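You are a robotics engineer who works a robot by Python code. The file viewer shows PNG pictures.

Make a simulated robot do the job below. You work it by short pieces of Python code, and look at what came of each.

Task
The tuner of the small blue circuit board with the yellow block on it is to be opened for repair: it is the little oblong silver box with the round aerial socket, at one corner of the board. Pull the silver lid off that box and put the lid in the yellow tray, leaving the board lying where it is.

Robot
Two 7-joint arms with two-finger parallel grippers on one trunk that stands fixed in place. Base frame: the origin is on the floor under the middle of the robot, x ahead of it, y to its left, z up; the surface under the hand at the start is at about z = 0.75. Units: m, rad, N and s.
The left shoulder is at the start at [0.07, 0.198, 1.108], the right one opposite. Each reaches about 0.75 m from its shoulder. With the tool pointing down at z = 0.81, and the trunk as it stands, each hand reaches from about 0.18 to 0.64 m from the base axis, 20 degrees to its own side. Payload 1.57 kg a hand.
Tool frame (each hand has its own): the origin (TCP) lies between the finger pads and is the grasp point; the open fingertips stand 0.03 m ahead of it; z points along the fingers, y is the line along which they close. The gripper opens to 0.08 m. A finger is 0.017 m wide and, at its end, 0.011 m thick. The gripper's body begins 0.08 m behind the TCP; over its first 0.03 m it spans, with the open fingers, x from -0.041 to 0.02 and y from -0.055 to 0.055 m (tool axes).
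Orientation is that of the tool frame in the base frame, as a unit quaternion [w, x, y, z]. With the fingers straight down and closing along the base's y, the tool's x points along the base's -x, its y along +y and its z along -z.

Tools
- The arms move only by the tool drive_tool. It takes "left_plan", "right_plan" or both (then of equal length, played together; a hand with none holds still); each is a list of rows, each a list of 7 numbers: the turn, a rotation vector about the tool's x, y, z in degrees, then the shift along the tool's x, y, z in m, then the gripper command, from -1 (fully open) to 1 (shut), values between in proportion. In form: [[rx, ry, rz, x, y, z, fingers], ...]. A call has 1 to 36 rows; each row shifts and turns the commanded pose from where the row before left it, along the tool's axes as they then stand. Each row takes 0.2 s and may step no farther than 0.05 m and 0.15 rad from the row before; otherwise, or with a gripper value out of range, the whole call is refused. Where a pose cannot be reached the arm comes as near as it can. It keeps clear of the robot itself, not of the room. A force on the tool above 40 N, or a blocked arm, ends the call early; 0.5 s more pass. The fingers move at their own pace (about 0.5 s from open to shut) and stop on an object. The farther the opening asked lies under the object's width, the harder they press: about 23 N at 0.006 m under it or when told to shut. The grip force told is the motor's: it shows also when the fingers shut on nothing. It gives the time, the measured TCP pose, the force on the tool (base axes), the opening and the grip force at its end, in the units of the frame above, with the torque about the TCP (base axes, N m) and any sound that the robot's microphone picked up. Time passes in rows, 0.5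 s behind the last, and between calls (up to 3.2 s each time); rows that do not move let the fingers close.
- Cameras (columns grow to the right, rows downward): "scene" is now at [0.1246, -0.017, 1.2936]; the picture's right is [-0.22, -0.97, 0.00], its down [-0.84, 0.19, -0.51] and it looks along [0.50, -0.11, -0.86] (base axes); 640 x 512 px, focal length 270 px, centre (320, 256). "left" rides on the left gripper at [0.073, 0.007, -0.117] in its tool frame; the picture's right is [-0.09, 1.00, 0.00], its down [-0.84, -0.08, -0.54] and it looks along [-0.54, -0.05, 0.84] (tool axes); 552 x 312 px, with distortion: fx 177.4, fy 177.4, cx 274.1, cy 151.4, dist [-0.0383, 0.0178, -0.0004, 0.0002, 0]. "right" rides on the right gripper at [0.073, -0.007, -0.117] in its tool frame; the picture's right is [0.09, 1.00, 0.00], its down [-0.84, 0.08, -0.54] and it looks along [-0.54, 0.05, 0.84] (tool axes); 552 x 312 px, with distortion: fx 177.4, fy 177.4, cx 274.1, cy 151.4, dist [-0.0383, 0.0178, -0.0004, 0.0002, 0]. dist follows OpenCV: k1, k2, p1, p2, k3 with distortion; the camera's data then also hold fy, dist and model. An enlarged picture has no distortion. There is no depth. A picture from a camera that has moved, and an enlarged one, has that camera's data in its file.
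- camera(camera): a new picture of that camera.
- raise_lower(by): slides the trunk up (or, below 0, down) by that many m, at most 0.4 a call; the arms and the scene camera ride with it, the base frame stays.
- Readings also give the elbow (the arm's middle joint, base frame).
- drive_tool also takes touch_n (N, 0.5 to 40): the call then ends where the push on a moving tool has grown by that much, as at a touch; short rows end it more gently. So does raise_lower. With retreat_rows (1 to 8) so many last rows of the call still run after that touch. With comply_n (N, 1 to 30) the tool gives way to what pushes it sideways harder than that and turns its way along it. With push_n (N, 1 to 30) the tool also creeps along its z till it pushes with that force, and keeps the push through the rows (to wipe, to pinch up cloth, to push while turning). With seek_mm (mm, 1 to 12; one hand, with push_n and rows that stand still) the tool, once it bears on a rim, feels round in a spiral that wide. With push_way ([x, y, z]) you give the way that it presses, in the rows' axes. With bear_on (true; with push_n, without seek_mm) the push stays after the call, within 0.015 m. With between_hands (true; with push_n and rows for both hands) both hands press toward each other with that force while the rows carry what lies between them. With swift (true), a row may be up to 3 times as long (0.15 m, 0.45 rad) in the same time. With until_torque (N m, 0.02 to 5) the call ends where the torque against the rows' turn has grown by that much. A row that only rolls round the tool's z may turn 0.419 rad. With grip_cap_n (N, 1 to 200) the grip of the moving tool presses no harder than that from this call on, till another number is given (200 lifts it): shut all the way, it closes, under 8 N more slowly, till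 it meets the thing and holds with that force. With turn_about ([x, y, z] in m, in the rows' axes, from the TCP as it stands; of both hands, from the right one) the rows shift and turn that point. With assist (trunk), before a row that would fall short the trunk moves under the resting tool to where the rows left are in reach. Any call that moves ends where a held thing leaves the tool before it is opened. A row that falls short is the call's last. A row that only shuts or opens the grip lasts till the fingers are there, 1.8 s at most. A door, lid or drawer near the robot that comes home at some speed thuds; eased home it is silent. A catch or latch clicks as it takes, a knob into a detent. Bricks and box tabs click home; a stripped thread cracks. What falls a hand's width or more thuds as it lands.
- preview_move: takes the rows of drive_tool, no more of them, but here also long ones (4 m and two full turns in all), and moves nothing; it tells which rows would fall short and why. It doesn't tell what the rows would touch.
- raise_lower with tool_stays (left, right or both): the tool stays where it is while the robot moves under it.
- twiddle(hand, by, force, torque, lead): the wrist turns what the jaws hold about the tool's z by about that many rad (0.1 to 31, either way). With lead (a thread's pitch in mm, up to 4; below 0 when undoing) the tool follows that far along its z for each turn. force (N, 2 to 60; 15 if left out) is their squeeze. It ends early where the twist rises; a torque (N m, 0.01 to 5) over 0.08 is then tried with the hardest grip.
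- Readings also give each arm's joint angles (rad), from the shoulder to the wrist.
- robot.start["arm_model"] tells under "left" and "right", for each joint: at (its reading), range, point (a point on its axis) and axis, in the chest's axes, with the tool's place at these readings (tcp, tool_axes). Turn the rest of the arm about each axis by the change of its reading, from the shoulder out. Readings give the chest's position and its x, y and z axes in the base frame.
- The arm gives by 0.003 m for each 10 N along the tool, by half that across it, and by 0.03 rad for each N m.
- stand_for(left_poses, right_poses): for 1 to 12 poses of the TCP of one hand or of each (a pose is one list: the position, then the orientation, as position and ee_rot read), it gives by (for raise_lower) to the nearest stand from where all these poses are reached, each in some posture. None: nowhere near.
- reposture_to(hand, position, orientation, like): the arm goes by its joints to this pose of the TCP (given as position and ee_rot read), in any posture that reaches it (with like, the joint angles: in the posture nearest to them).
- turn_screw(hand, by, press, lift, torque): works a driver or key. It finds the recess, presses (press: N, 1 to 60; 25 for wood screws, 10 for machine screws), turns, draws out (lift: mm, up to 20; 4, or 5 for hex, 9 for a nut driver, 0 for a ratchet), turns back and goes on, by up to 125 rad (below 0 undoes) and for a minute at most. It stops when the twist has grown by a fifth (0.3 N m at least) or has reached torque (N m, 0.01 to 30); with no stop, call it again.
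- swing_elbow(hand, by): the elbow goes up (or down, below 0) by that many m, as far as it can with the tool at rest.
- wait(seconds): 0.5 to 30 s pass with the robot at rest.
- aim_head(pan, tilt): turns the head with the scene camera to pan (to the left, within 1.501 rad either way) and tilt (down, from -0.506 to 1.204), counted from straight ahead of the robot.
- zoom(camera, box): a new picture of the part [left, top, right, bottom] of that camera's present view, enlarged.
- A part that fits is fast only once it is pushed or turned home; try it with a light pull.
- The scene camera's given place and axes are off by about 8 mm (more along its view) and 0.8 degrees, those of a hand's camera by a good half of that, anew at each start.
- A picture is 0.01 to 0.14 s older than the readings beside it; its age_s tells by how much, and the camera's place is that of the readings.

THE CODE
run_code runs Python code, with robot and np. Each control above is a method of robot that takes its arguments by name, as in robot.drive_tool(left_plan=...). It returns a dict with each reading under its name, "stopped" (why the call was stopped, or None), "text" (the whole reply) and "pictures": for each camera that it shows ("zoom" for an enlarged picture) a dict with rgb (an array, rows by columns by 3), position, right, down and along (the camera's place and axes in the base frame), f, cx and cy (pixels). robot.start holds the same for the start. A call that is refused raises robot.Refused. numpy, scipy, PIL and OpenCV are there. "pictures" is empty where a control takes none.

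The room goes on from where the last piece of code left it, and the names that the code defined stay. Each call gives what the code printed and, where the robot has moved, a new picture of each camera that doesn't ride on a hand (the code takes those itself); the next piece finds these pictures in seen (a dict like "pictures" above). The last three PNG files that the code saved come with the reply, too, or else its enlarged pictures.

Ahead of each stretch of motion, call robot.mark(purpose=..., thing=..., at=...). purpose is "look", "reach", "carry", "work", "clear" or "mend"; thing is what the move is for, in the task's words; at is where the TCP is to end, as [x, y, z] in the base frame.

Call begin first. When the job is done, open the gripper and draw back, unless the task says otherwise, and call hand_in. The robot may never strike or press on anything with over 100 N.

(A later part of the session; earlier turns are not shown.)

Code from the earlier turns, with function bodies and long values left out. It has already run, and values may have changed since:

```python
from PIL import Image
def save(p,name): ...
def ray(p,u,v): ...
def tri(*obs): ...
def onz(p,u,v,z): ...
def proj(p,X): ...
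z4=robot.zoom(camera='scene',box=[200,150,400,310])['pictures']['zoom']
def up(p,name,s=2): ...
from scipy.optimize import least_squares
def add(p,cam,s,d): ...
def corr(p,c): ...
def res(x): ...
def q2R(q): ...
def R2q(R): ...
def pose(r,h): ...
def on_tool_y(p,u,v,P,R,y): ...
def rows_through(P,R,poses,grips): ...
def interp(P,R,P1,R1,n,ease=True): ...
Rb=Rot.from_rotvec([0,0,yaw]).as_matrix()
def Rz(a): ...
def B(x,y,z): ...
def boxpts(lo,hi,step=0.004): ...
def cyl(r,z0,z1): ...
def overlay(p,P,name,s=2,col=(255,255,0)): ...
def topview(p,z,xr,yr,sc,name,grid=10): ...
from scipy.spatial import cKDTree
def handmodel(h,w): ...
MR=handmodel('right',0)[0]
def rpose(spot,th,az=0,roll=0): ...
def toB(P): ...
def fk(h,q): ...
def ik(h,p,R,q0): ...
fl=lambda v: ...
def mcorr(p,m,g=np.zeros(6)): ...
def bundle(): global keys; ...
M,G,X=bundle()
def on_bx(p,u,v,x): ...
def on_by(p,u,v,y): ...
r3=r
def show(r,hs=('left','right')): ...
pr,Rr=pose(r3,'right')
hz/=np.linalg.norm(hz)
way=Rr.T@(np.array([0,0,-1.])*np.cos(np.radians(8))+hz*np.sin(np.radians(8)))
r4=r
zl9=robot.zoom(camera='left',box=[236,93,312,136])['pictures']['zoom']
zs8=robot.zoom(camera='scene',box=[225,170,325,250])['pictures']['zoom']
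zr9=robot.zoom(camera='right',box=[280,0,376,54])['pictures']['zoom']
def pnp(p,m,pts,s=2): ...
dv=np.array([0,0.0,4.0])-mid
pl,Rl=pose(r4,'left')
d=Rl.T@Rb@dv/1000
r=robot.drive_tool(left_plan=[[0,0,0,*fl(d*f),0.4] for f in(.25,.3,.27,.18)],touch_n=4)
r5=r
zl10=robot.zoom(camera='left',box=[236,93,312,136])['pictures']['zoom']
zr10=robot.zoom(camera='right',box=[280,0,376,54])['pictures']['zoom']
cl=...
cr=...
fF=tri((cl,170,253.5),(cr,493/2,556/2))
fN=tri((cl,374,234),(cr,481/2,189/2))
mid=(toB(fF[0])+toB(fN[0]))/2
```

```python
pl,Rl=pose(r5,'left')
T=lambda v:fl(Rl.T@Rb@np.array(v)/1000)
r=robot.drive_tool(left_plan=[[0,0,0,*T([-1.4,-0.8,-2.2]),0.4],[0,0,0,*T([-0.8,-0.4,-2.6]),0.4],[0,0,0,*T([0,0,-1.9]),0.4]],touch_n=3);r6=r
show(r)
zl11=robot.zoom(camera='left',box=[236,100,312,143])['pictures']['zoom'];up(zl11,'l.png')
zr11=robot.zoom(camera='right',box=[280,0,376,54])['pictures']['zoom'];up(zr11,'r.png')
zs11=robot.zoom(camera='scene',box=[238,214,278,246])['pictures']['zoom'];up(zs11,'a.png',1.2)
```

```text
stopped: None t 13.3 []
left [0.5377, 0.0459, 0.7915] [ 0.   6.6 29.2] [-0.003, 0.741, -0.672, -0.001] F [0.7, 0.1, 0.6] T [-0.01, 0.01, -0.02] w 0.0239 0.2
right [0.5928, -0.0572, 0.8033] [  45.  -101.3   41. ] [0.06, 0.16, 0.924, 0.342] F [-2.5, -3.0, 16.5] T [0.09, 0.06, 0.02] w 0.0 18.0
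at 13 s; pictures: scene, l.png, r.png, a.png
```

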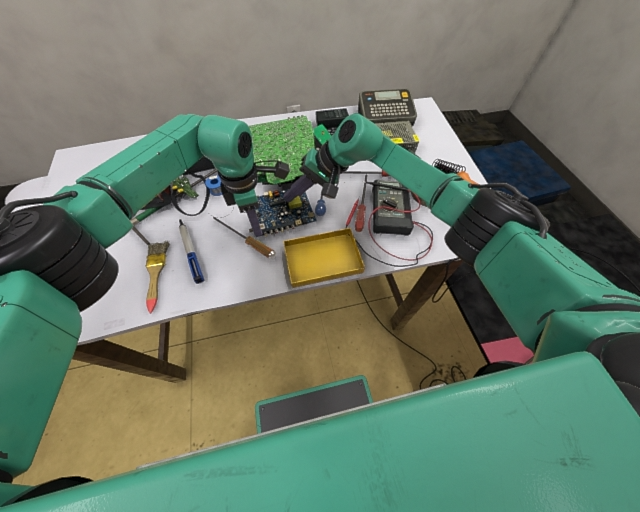

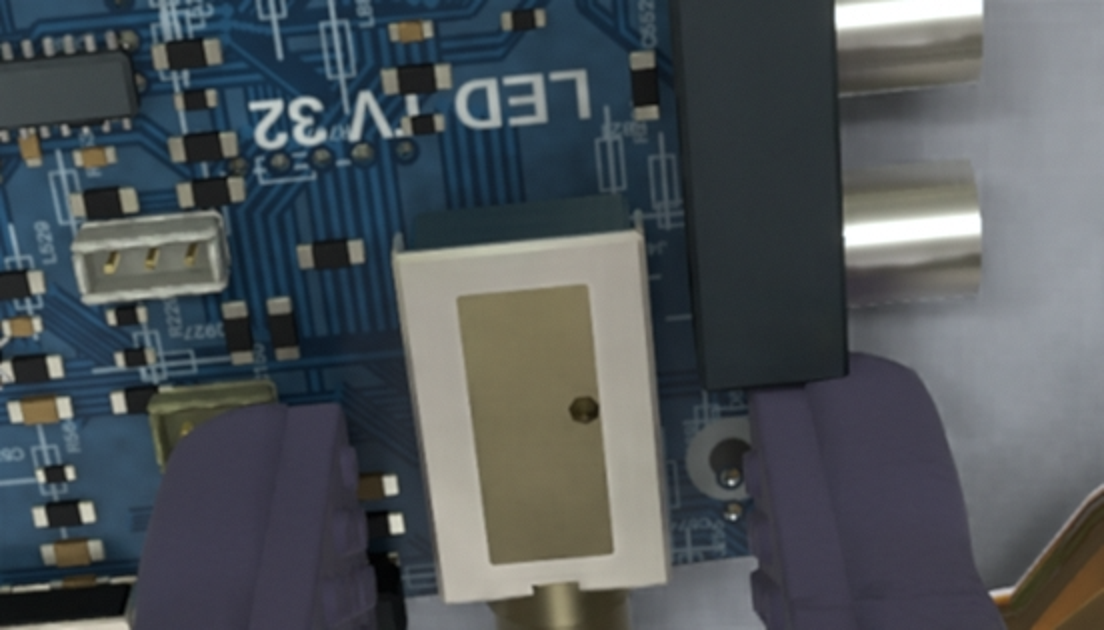

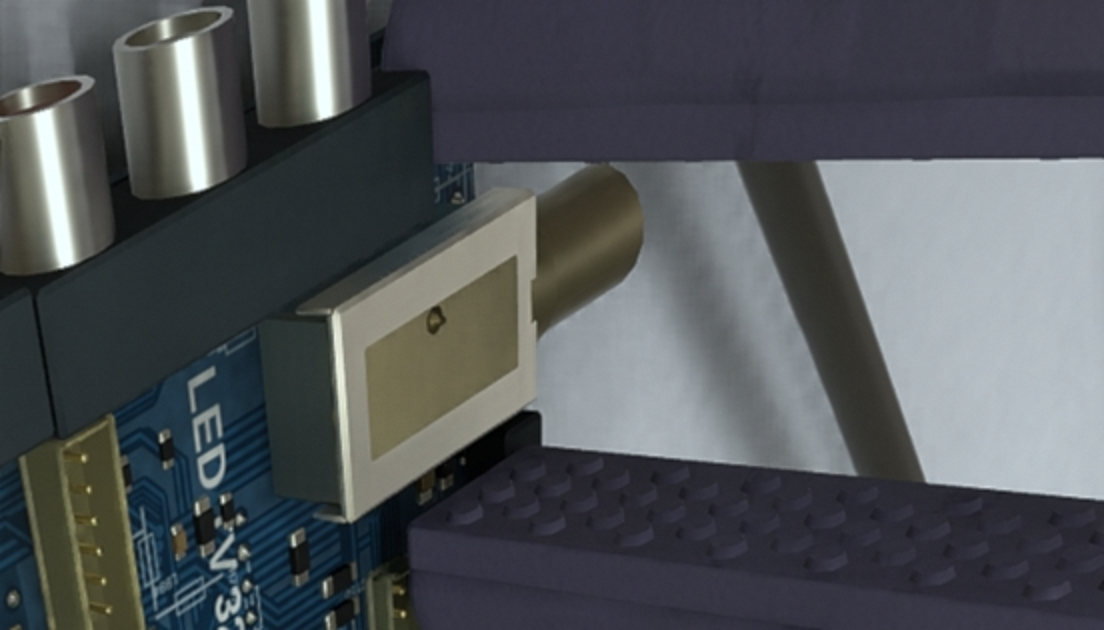

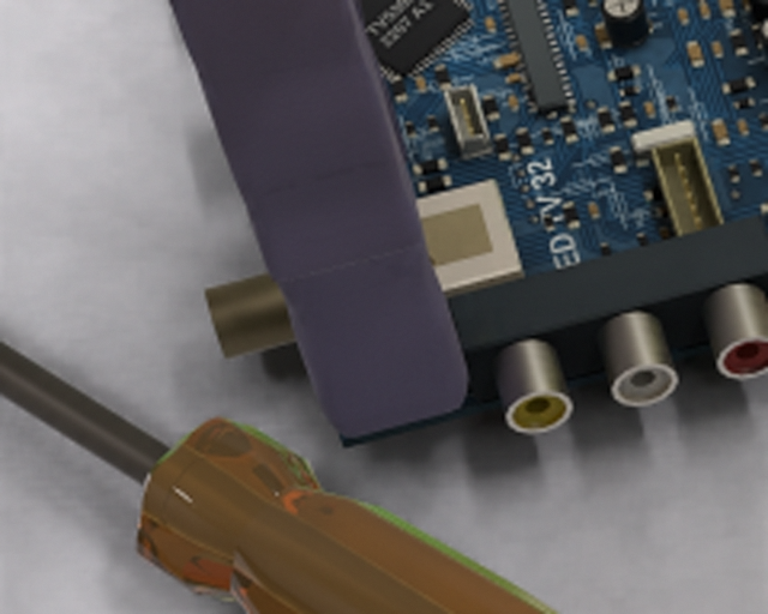

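```python
r=robot.drive_tool(left_plan=[[0,0,0,0,0,0,1]]*2,grip_cap_n=15);r7=r
show(r);print(r.get('left_mean force'),r.get('right_mean force'))
zl12=robot.zoom(camera='left',box=[236,100,312,143])['pictures']['zoom'];up(zl12,'l.png')
zr12=robot.zoom(camera='right',box=[280,0,376,54])['pictures']['zoom'];up(zr12,'r.png')
```

```text
stopped: None t 14.7 []
left [0.5378, 0.0464, 0.7917] [ 0.2  7.1 29.4] [-0.001, 0.741, -0.671, 0.0] F [0.9, 0.9, 1.8] T [0.05, -0.09, 0.01] w 0.0146 12.5
right [0.5928, -0.0571, 0.8033] [  45.  -101.2   41. ] [0.06, 0.16, 0.924, 0.342] F [-4.7, -1.8, 18.7] T [0.14, 0.08, 0.04] w 0.0 18.0
[0.54, 1.03, 1.24] [-3.69, -2.9, 17.09]
at 15 s; pictures: scene, l.png, r.png
```

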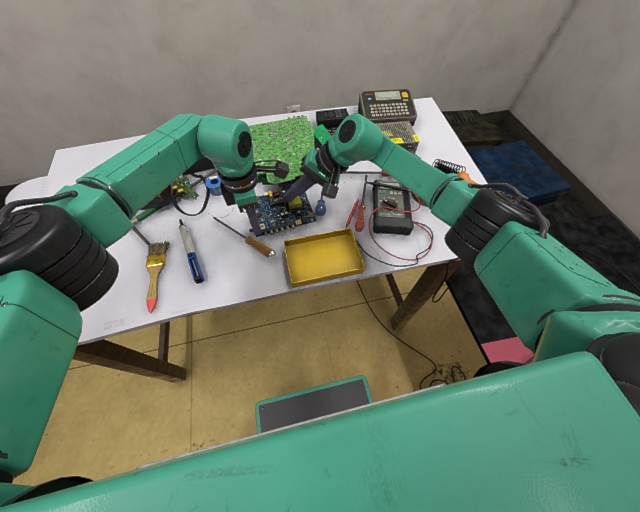

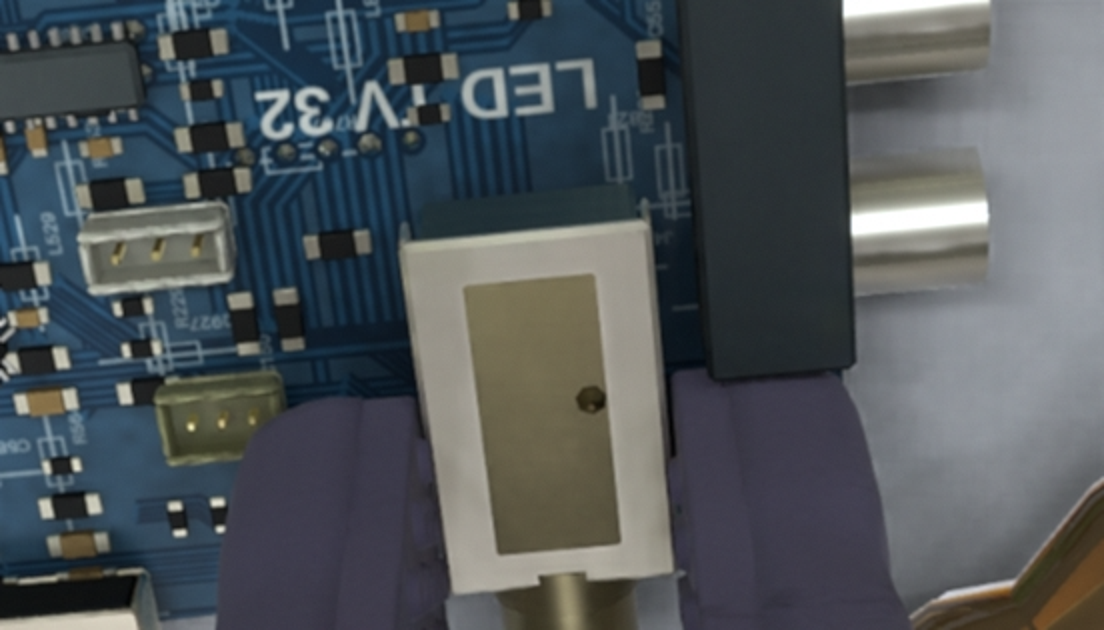

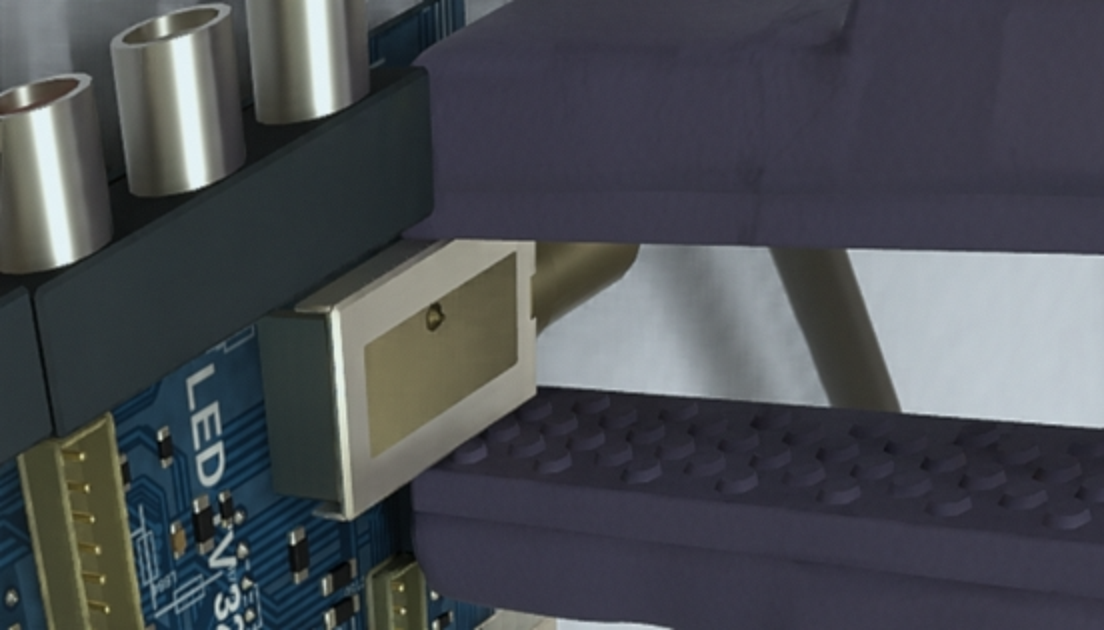

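```python
pl,Rl=pose(r7,'left')
robot.mark(purpose='work',thing='silver lid of the tuner (pull it off)',at=fl(pl+[0,0,.012]))
r=robot.drive_tool(left_plan=[[0,0,0,0,0,-s,1] for s in(.001,.001,.001,.001,.0012,.0012,.0014,.0014,.0014,.0014)]);r8=r
show(r);print([l for l in r['text'].split('\n') if 'sound' in l or 'heard' in l or 'press' in l], [k for k in r if k not in r7])
zl13=robot.zoom(camera='left',box=[236,100,312,143])['pictures']['zoom'];up(zl13,'l.png')
zr13=robot.zoom(camera='right',box=[280,0,376,54])['pictures']['zoom'];up(zr13,'r.png')
zs13=robot.zoom(camera='scene',box=[225,170,325,250])['pictures']['zoom'];up(zs13,'a.png',1.5)
```

```text
stopped: None t 16.9 []
left [0.5363, 0.0456, 0.8039] [-1.4  6.4 41.6] [-0.002, 0.74, -0.672, -0.001] F [-0.8, -0.4, -0.4] T [-0.02, 0.01, -0.01] w 0.0146 12.3
right [0.5928, -0.0571, 0.8033] [  45.  -101.2   41. ] [0.06, 0.16, 0.924, 0.342] F [-4.1, -1.8, 16.6] T [0.13, 0.03, 0.04] w 0.0 17.6
['right_still pressing with: 18', 'heard: pop'] ['heard']
at 17 s; pictures: scene, l.png, r.png, a.png
```

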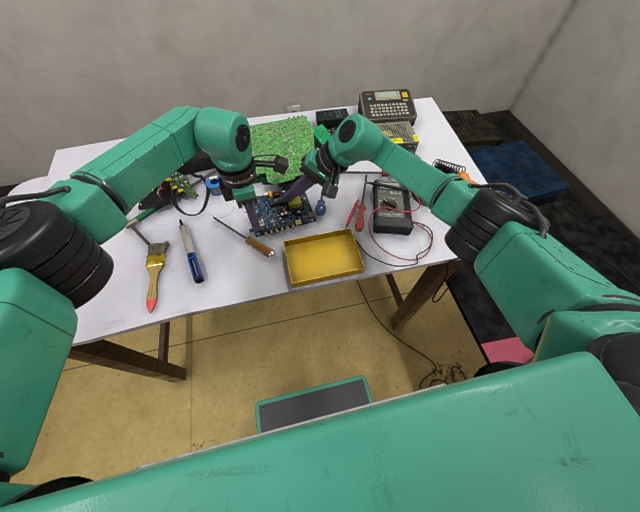

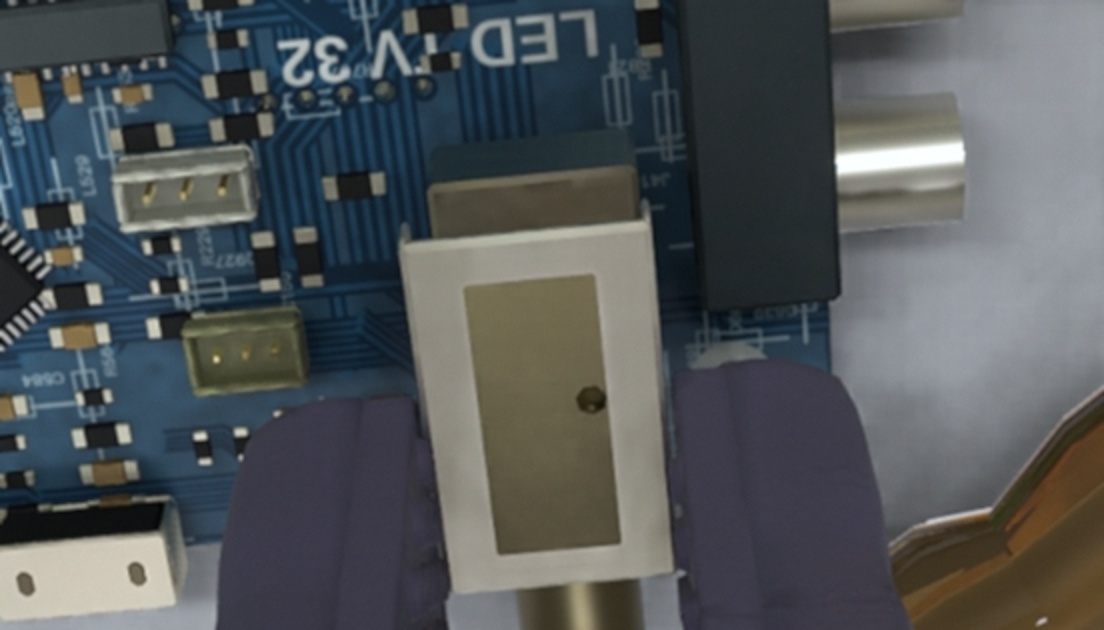

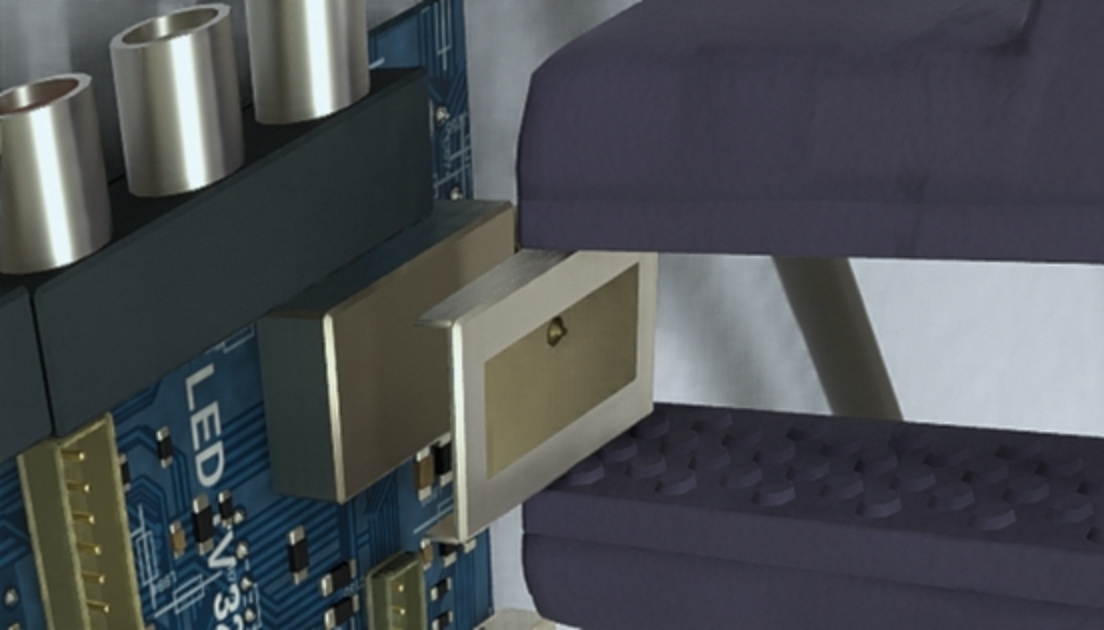

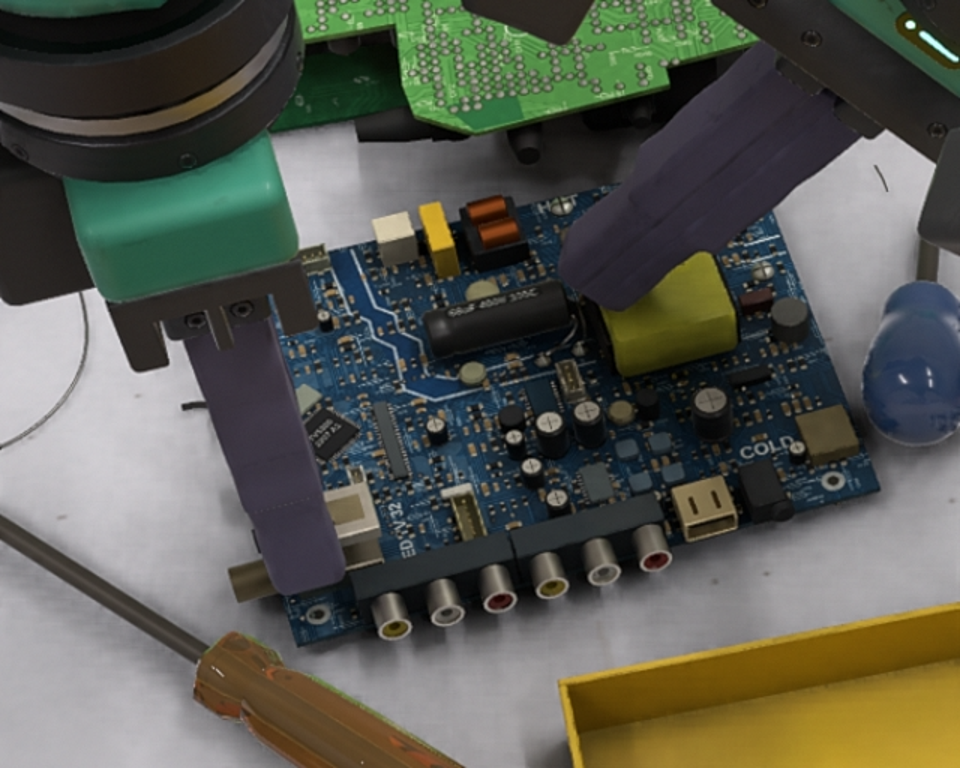

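```python
pl,Rl=pose(r8,'left');pr,Rr=pose(r8,'right')
def bez(P,n,f=lambda t:t):
    P=np.array(P);o=[]
    for i in range(1,n+1):
        t=f(i/n);t=.4*t+.6*(3*t*t-2*t**3)
        o.append((1-t)**3*P[0]+3*(1-t)**2*t*P[1]+3*(1-t)*t*t*P[2]+t**3*P[3])
    return o
n=15
tg=np.array([.425,-.06,.792]);rt=np.array([.55,-.23,.95])
PL=[(p,Rl) for p in bez([pl,pl+[-.02,.005,.06],tg+[0,0,.085],tg],n)]
PR=[(p,Rr) for p in bez([pr,pr+[-.003,-.01,.07],rt+[.01,.07,-.02],rt],n,lambda t:min(1,t*15/12))]
ML=handmodel('left',.015)[0]
for (a,b),(c_,d) in zip(PL,PR): print(a,c_,round(cKDTree(ML@b.T+a).query(MR@d.T+c_)[0].min(),3))
lp,rp=rows_through(pl,Rl,PL,[1]*n),rows_through(pr,Rr,PR,np.clip(np.linspace(2.2,-2.0,n),-1,1))
print(robot.preview_move(left_plan=lp,right_plan=rp)['text'])
```

```text
[0.534  0.0457 0.8099] [ 0.5922 -0.059   0.8127] 0.036
[0.53   0.0446 0.8178] [ 0.5909 -0.0634  0.8261] 0.037
[0.5239 0.0414 0.8265] [ 0.5884 -0.0715  0.8423] 0.039
[0.5155 0.0354 0.8352] [ 0.5846 -0.084   0.8601] 0.043
[0.505  0.0264 0.8429] [ 0.5797 -0.1008  0.8781] 0.049
[0.4929 0.015  0.8487] [ 0.574  -0.121   0.8954] 0.06
[0.4798 0.0017 0.8519] [ 0.5681 -0.1434  0.9109] 0.074
[ 0.4666 -0.0123  0.852 ] [ 0.5625 -0.1662  0.924 ] 0.089
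[ 0.4544 -0.0259  0.8487] [ 0.5577 -0.1875  0.9344] 0.1
[ 0.4439 -0.0378  0.8423] [ 0.554 -0.206  0.942] 0.107
[ 0.4358 -0.0473  0.8333] [ 0.5515 -0.2204  0.9471] 0.112
[ 0.4301 -0.0539  0.8225] [ 0.55 -0.23  0.95] 0.117
[ 0.4268 -0.0579  0.8111] [ 0.55 -0.23  0.95] 0.117
[ 0.4253 -0.0596  0.8004] [ 0.55 -0.23  0.95] 0.118
[ 0.425 -0.06   0.792] [ 0.55 -0.23  0.95] 0.118
every row is in reach
at 17 s; pictures: scene
```

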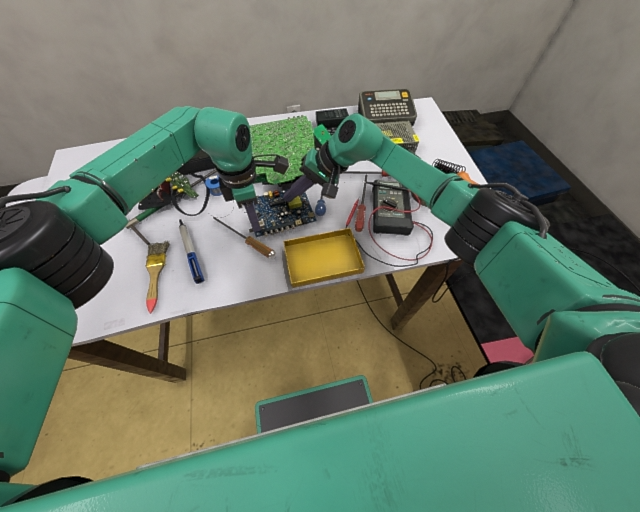

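```python
robot.mark(purpose='carry',thing='silver lid to the yellow tray',at=[.425,-.06,.783])
r=robot.drive_tool(left_plan=lp,right_plan=rp);r9=r
show(r);print(r.get('heard'))
if r['stopped'] is None and r['left_width']>0.012:
    r=robot.drive_tool(left_plan=[[0,0,0,0,0,.002,1]]*8,touch_n=2.0);r10=r
    show(r);print(r.get('heard'))
zl14=robot.zoom(camera='left',box=[176,60,372,171])['pictures']['zoom'];up(zl14,'l.png')
zs14=robot.zoom(camera='scene',box=[220,170,380,298])['pictures']['zoom'];up(zs14,'a.png',1.5)
```

```text
stopped: None t 20.8 []
left [0.4257, -0.0601, 0.7903] [-121.6  -88.2   28. ] [-0.001, 0.74, -0.672, -0.002] F [-0.1, -0.6, 0.5] T [-0.02, 0.02, 0.0] w 0.0146 12.3
right [0.5525, -0.2248, 0.9416] [ -11.2 -264.3  179.3] [0.059, 0.161, 0.926, 0.336] F [0.1, -0.2, -0.3] T [0.01, 0.03, 0.02] w 0.0799 0.0
None
stopped: stopped in row 7 (left hand): the force on the tool changed by as much as was asked; the commanded pose now lies on the row's line, as far along as the tool got t 22.6 []
left [0.4253, -0.0605, 0.7817] [-122.1  -88.6   19.4] [-0.002, 0.741, -0.671, -0.002] F [-0.6, -1.0, -0.2] T [0.03, 0.02, 0.02] w 0.0146 12.0
right [0.5528, -0.2247, 0.9415] [ -10.9 -264.2  179.2] [0.059, 0.161, 0.926, 0.336] F [0.0, 0.1, -0.7] T [-0.01, -0.03, 0.0] w 0.0799 0.0
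None
at 23 s; pictures: scene, l.png, a.png
```

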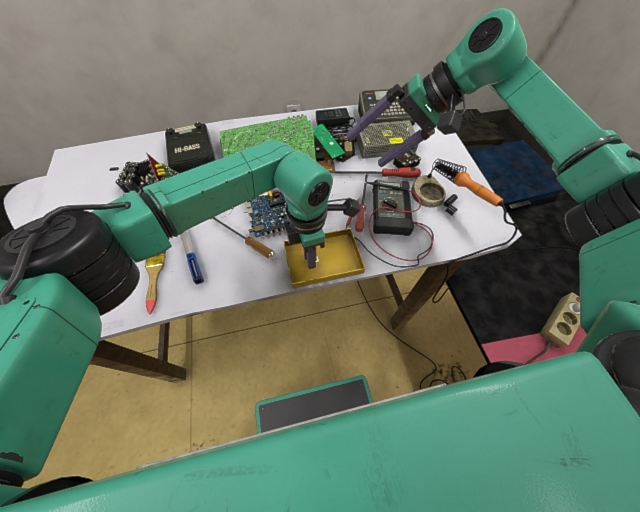

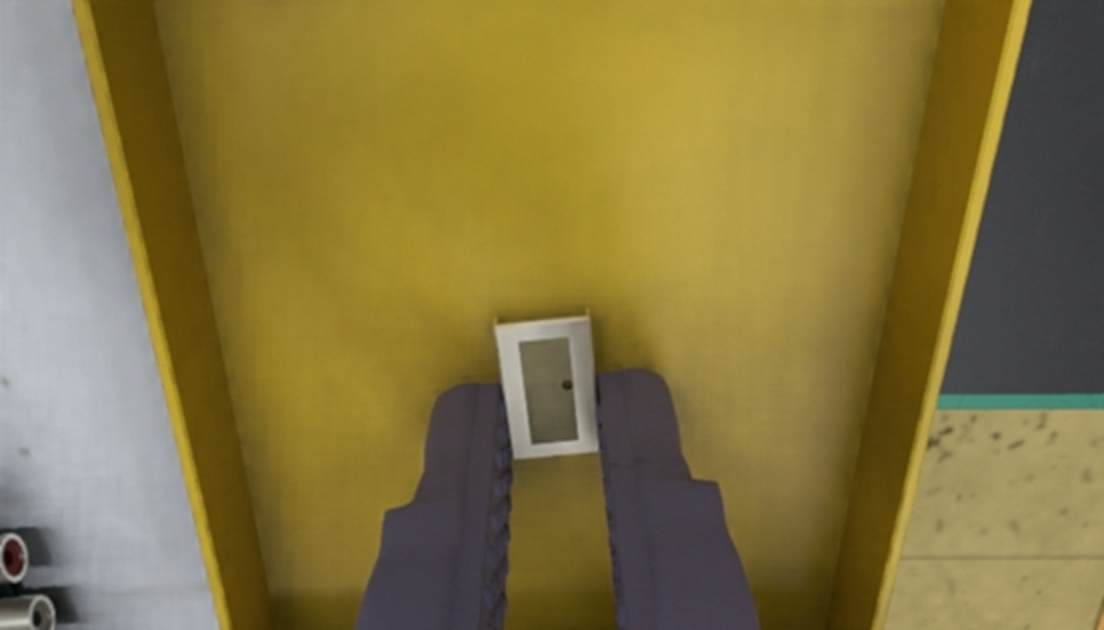

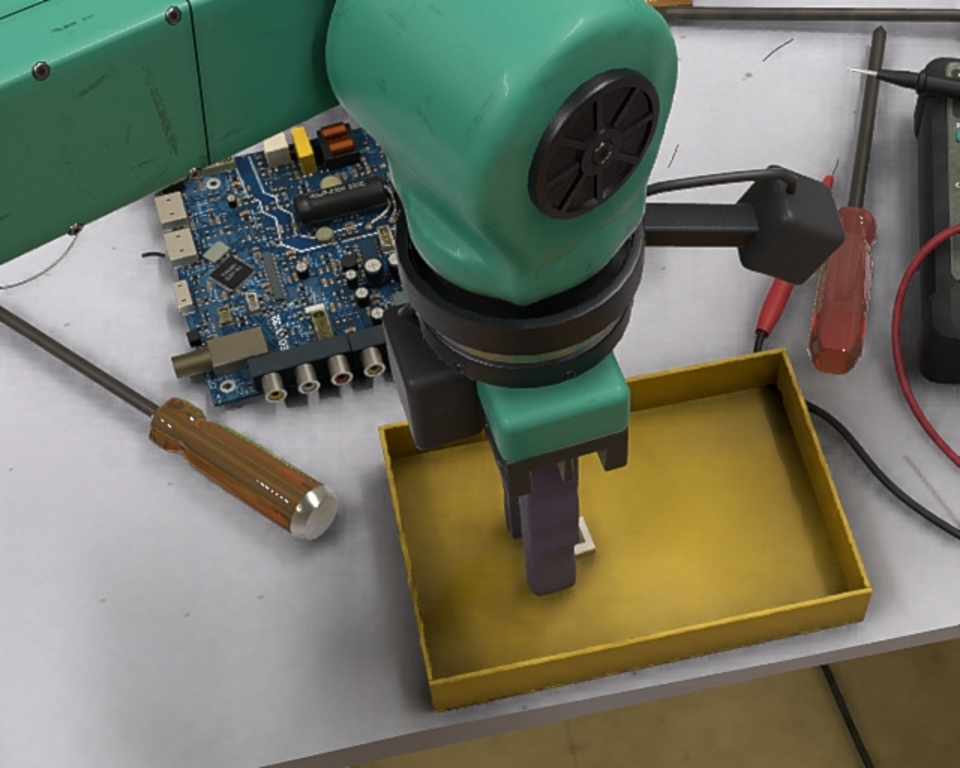

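```python
pl,Rl=pose(r10,'left')
end=np.array([.425,.04,.93])
PL=[(pl,Rl),(pl,Rl),(pl+[0,0,.001],Rl)]+[(p,Rl) for p in bez([pl+[0,0,.001],pl+[0,0,.08],end+[0,-.06,-.02],end],9)]
g=[.2,.2,.2,.2,.2,.2,-.2,-.6,-1,-1,-1,-1]
robot.mark(purpose='clear',thing='silver lid in the yellow tray',at=fl(end))
r=robot.drive_tool(left_plan=rows_through(pl,Rl,PL,g));r11=r
show(r);print(r.get('heard'))
ze=robot.zoom(camera='scene',box=[200,150,400,310])['pictures']['zoom']
Image.fromarray(np.hstack([z4['rgb'],ze['rgb']])).save('a.png')
zl15=robot.zoom(camera='left',box=[100,0,400,170])['pictures']['zoom'];up(zl15,'l.png')
```

```text
stopped: None t 26.0 []
left [0.4254, 0.0413, 0.9328] [-112.2   12.8  170.5] [-0.001, 0.741, -0.672, 0.002] F [0.2, -0.2, 0.0] T [-0.02, -0.01, -0.03] w 0.0795 0.1
right [0.5525, -0.2245, 0.9417] [ -11.2 -264.   179.4] [0.059, 0.161, 0.926, 0.336] F [0.2, 0.3, -0.1] T [0.0, 0.02, 0.01] w 0.0799 0.1
None
at 26 s; pictures: scene, a.png, l.png
```

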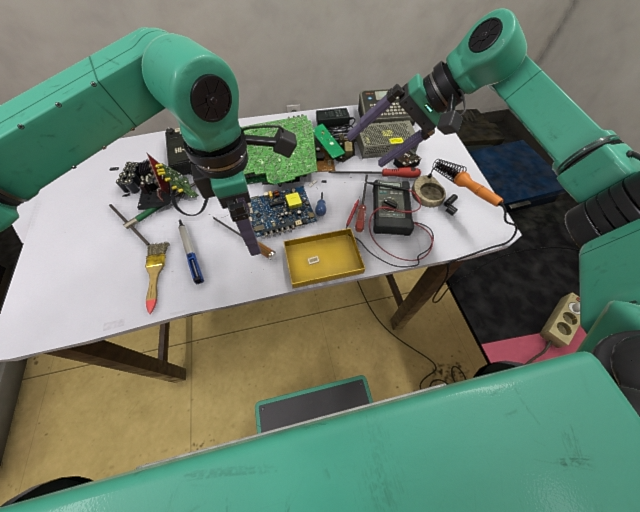

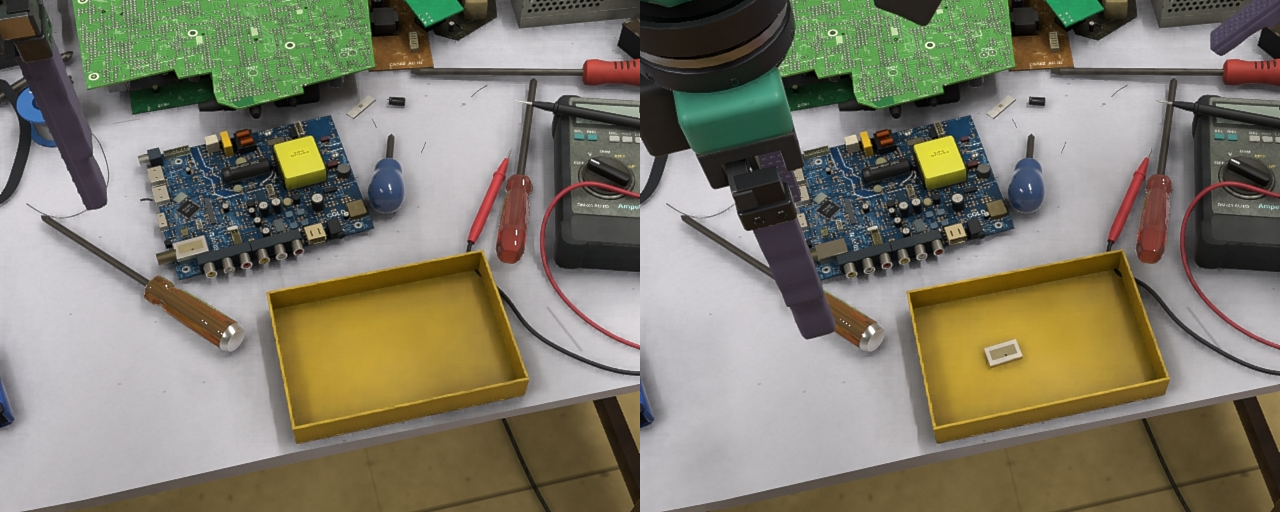

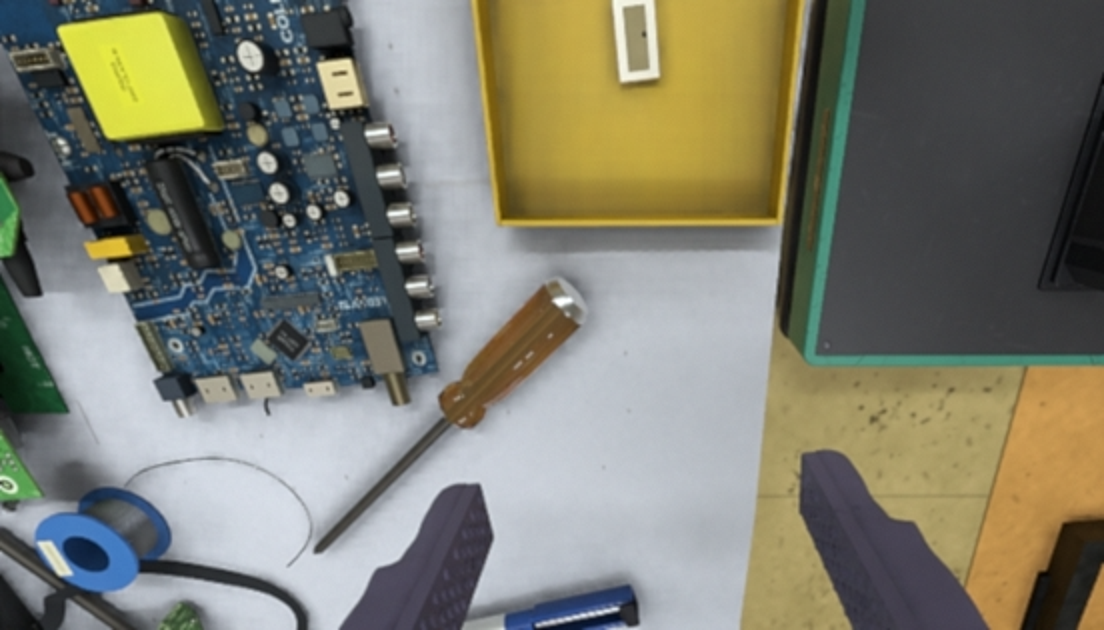

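Request:
hand_in()

```text
Handed in.
```

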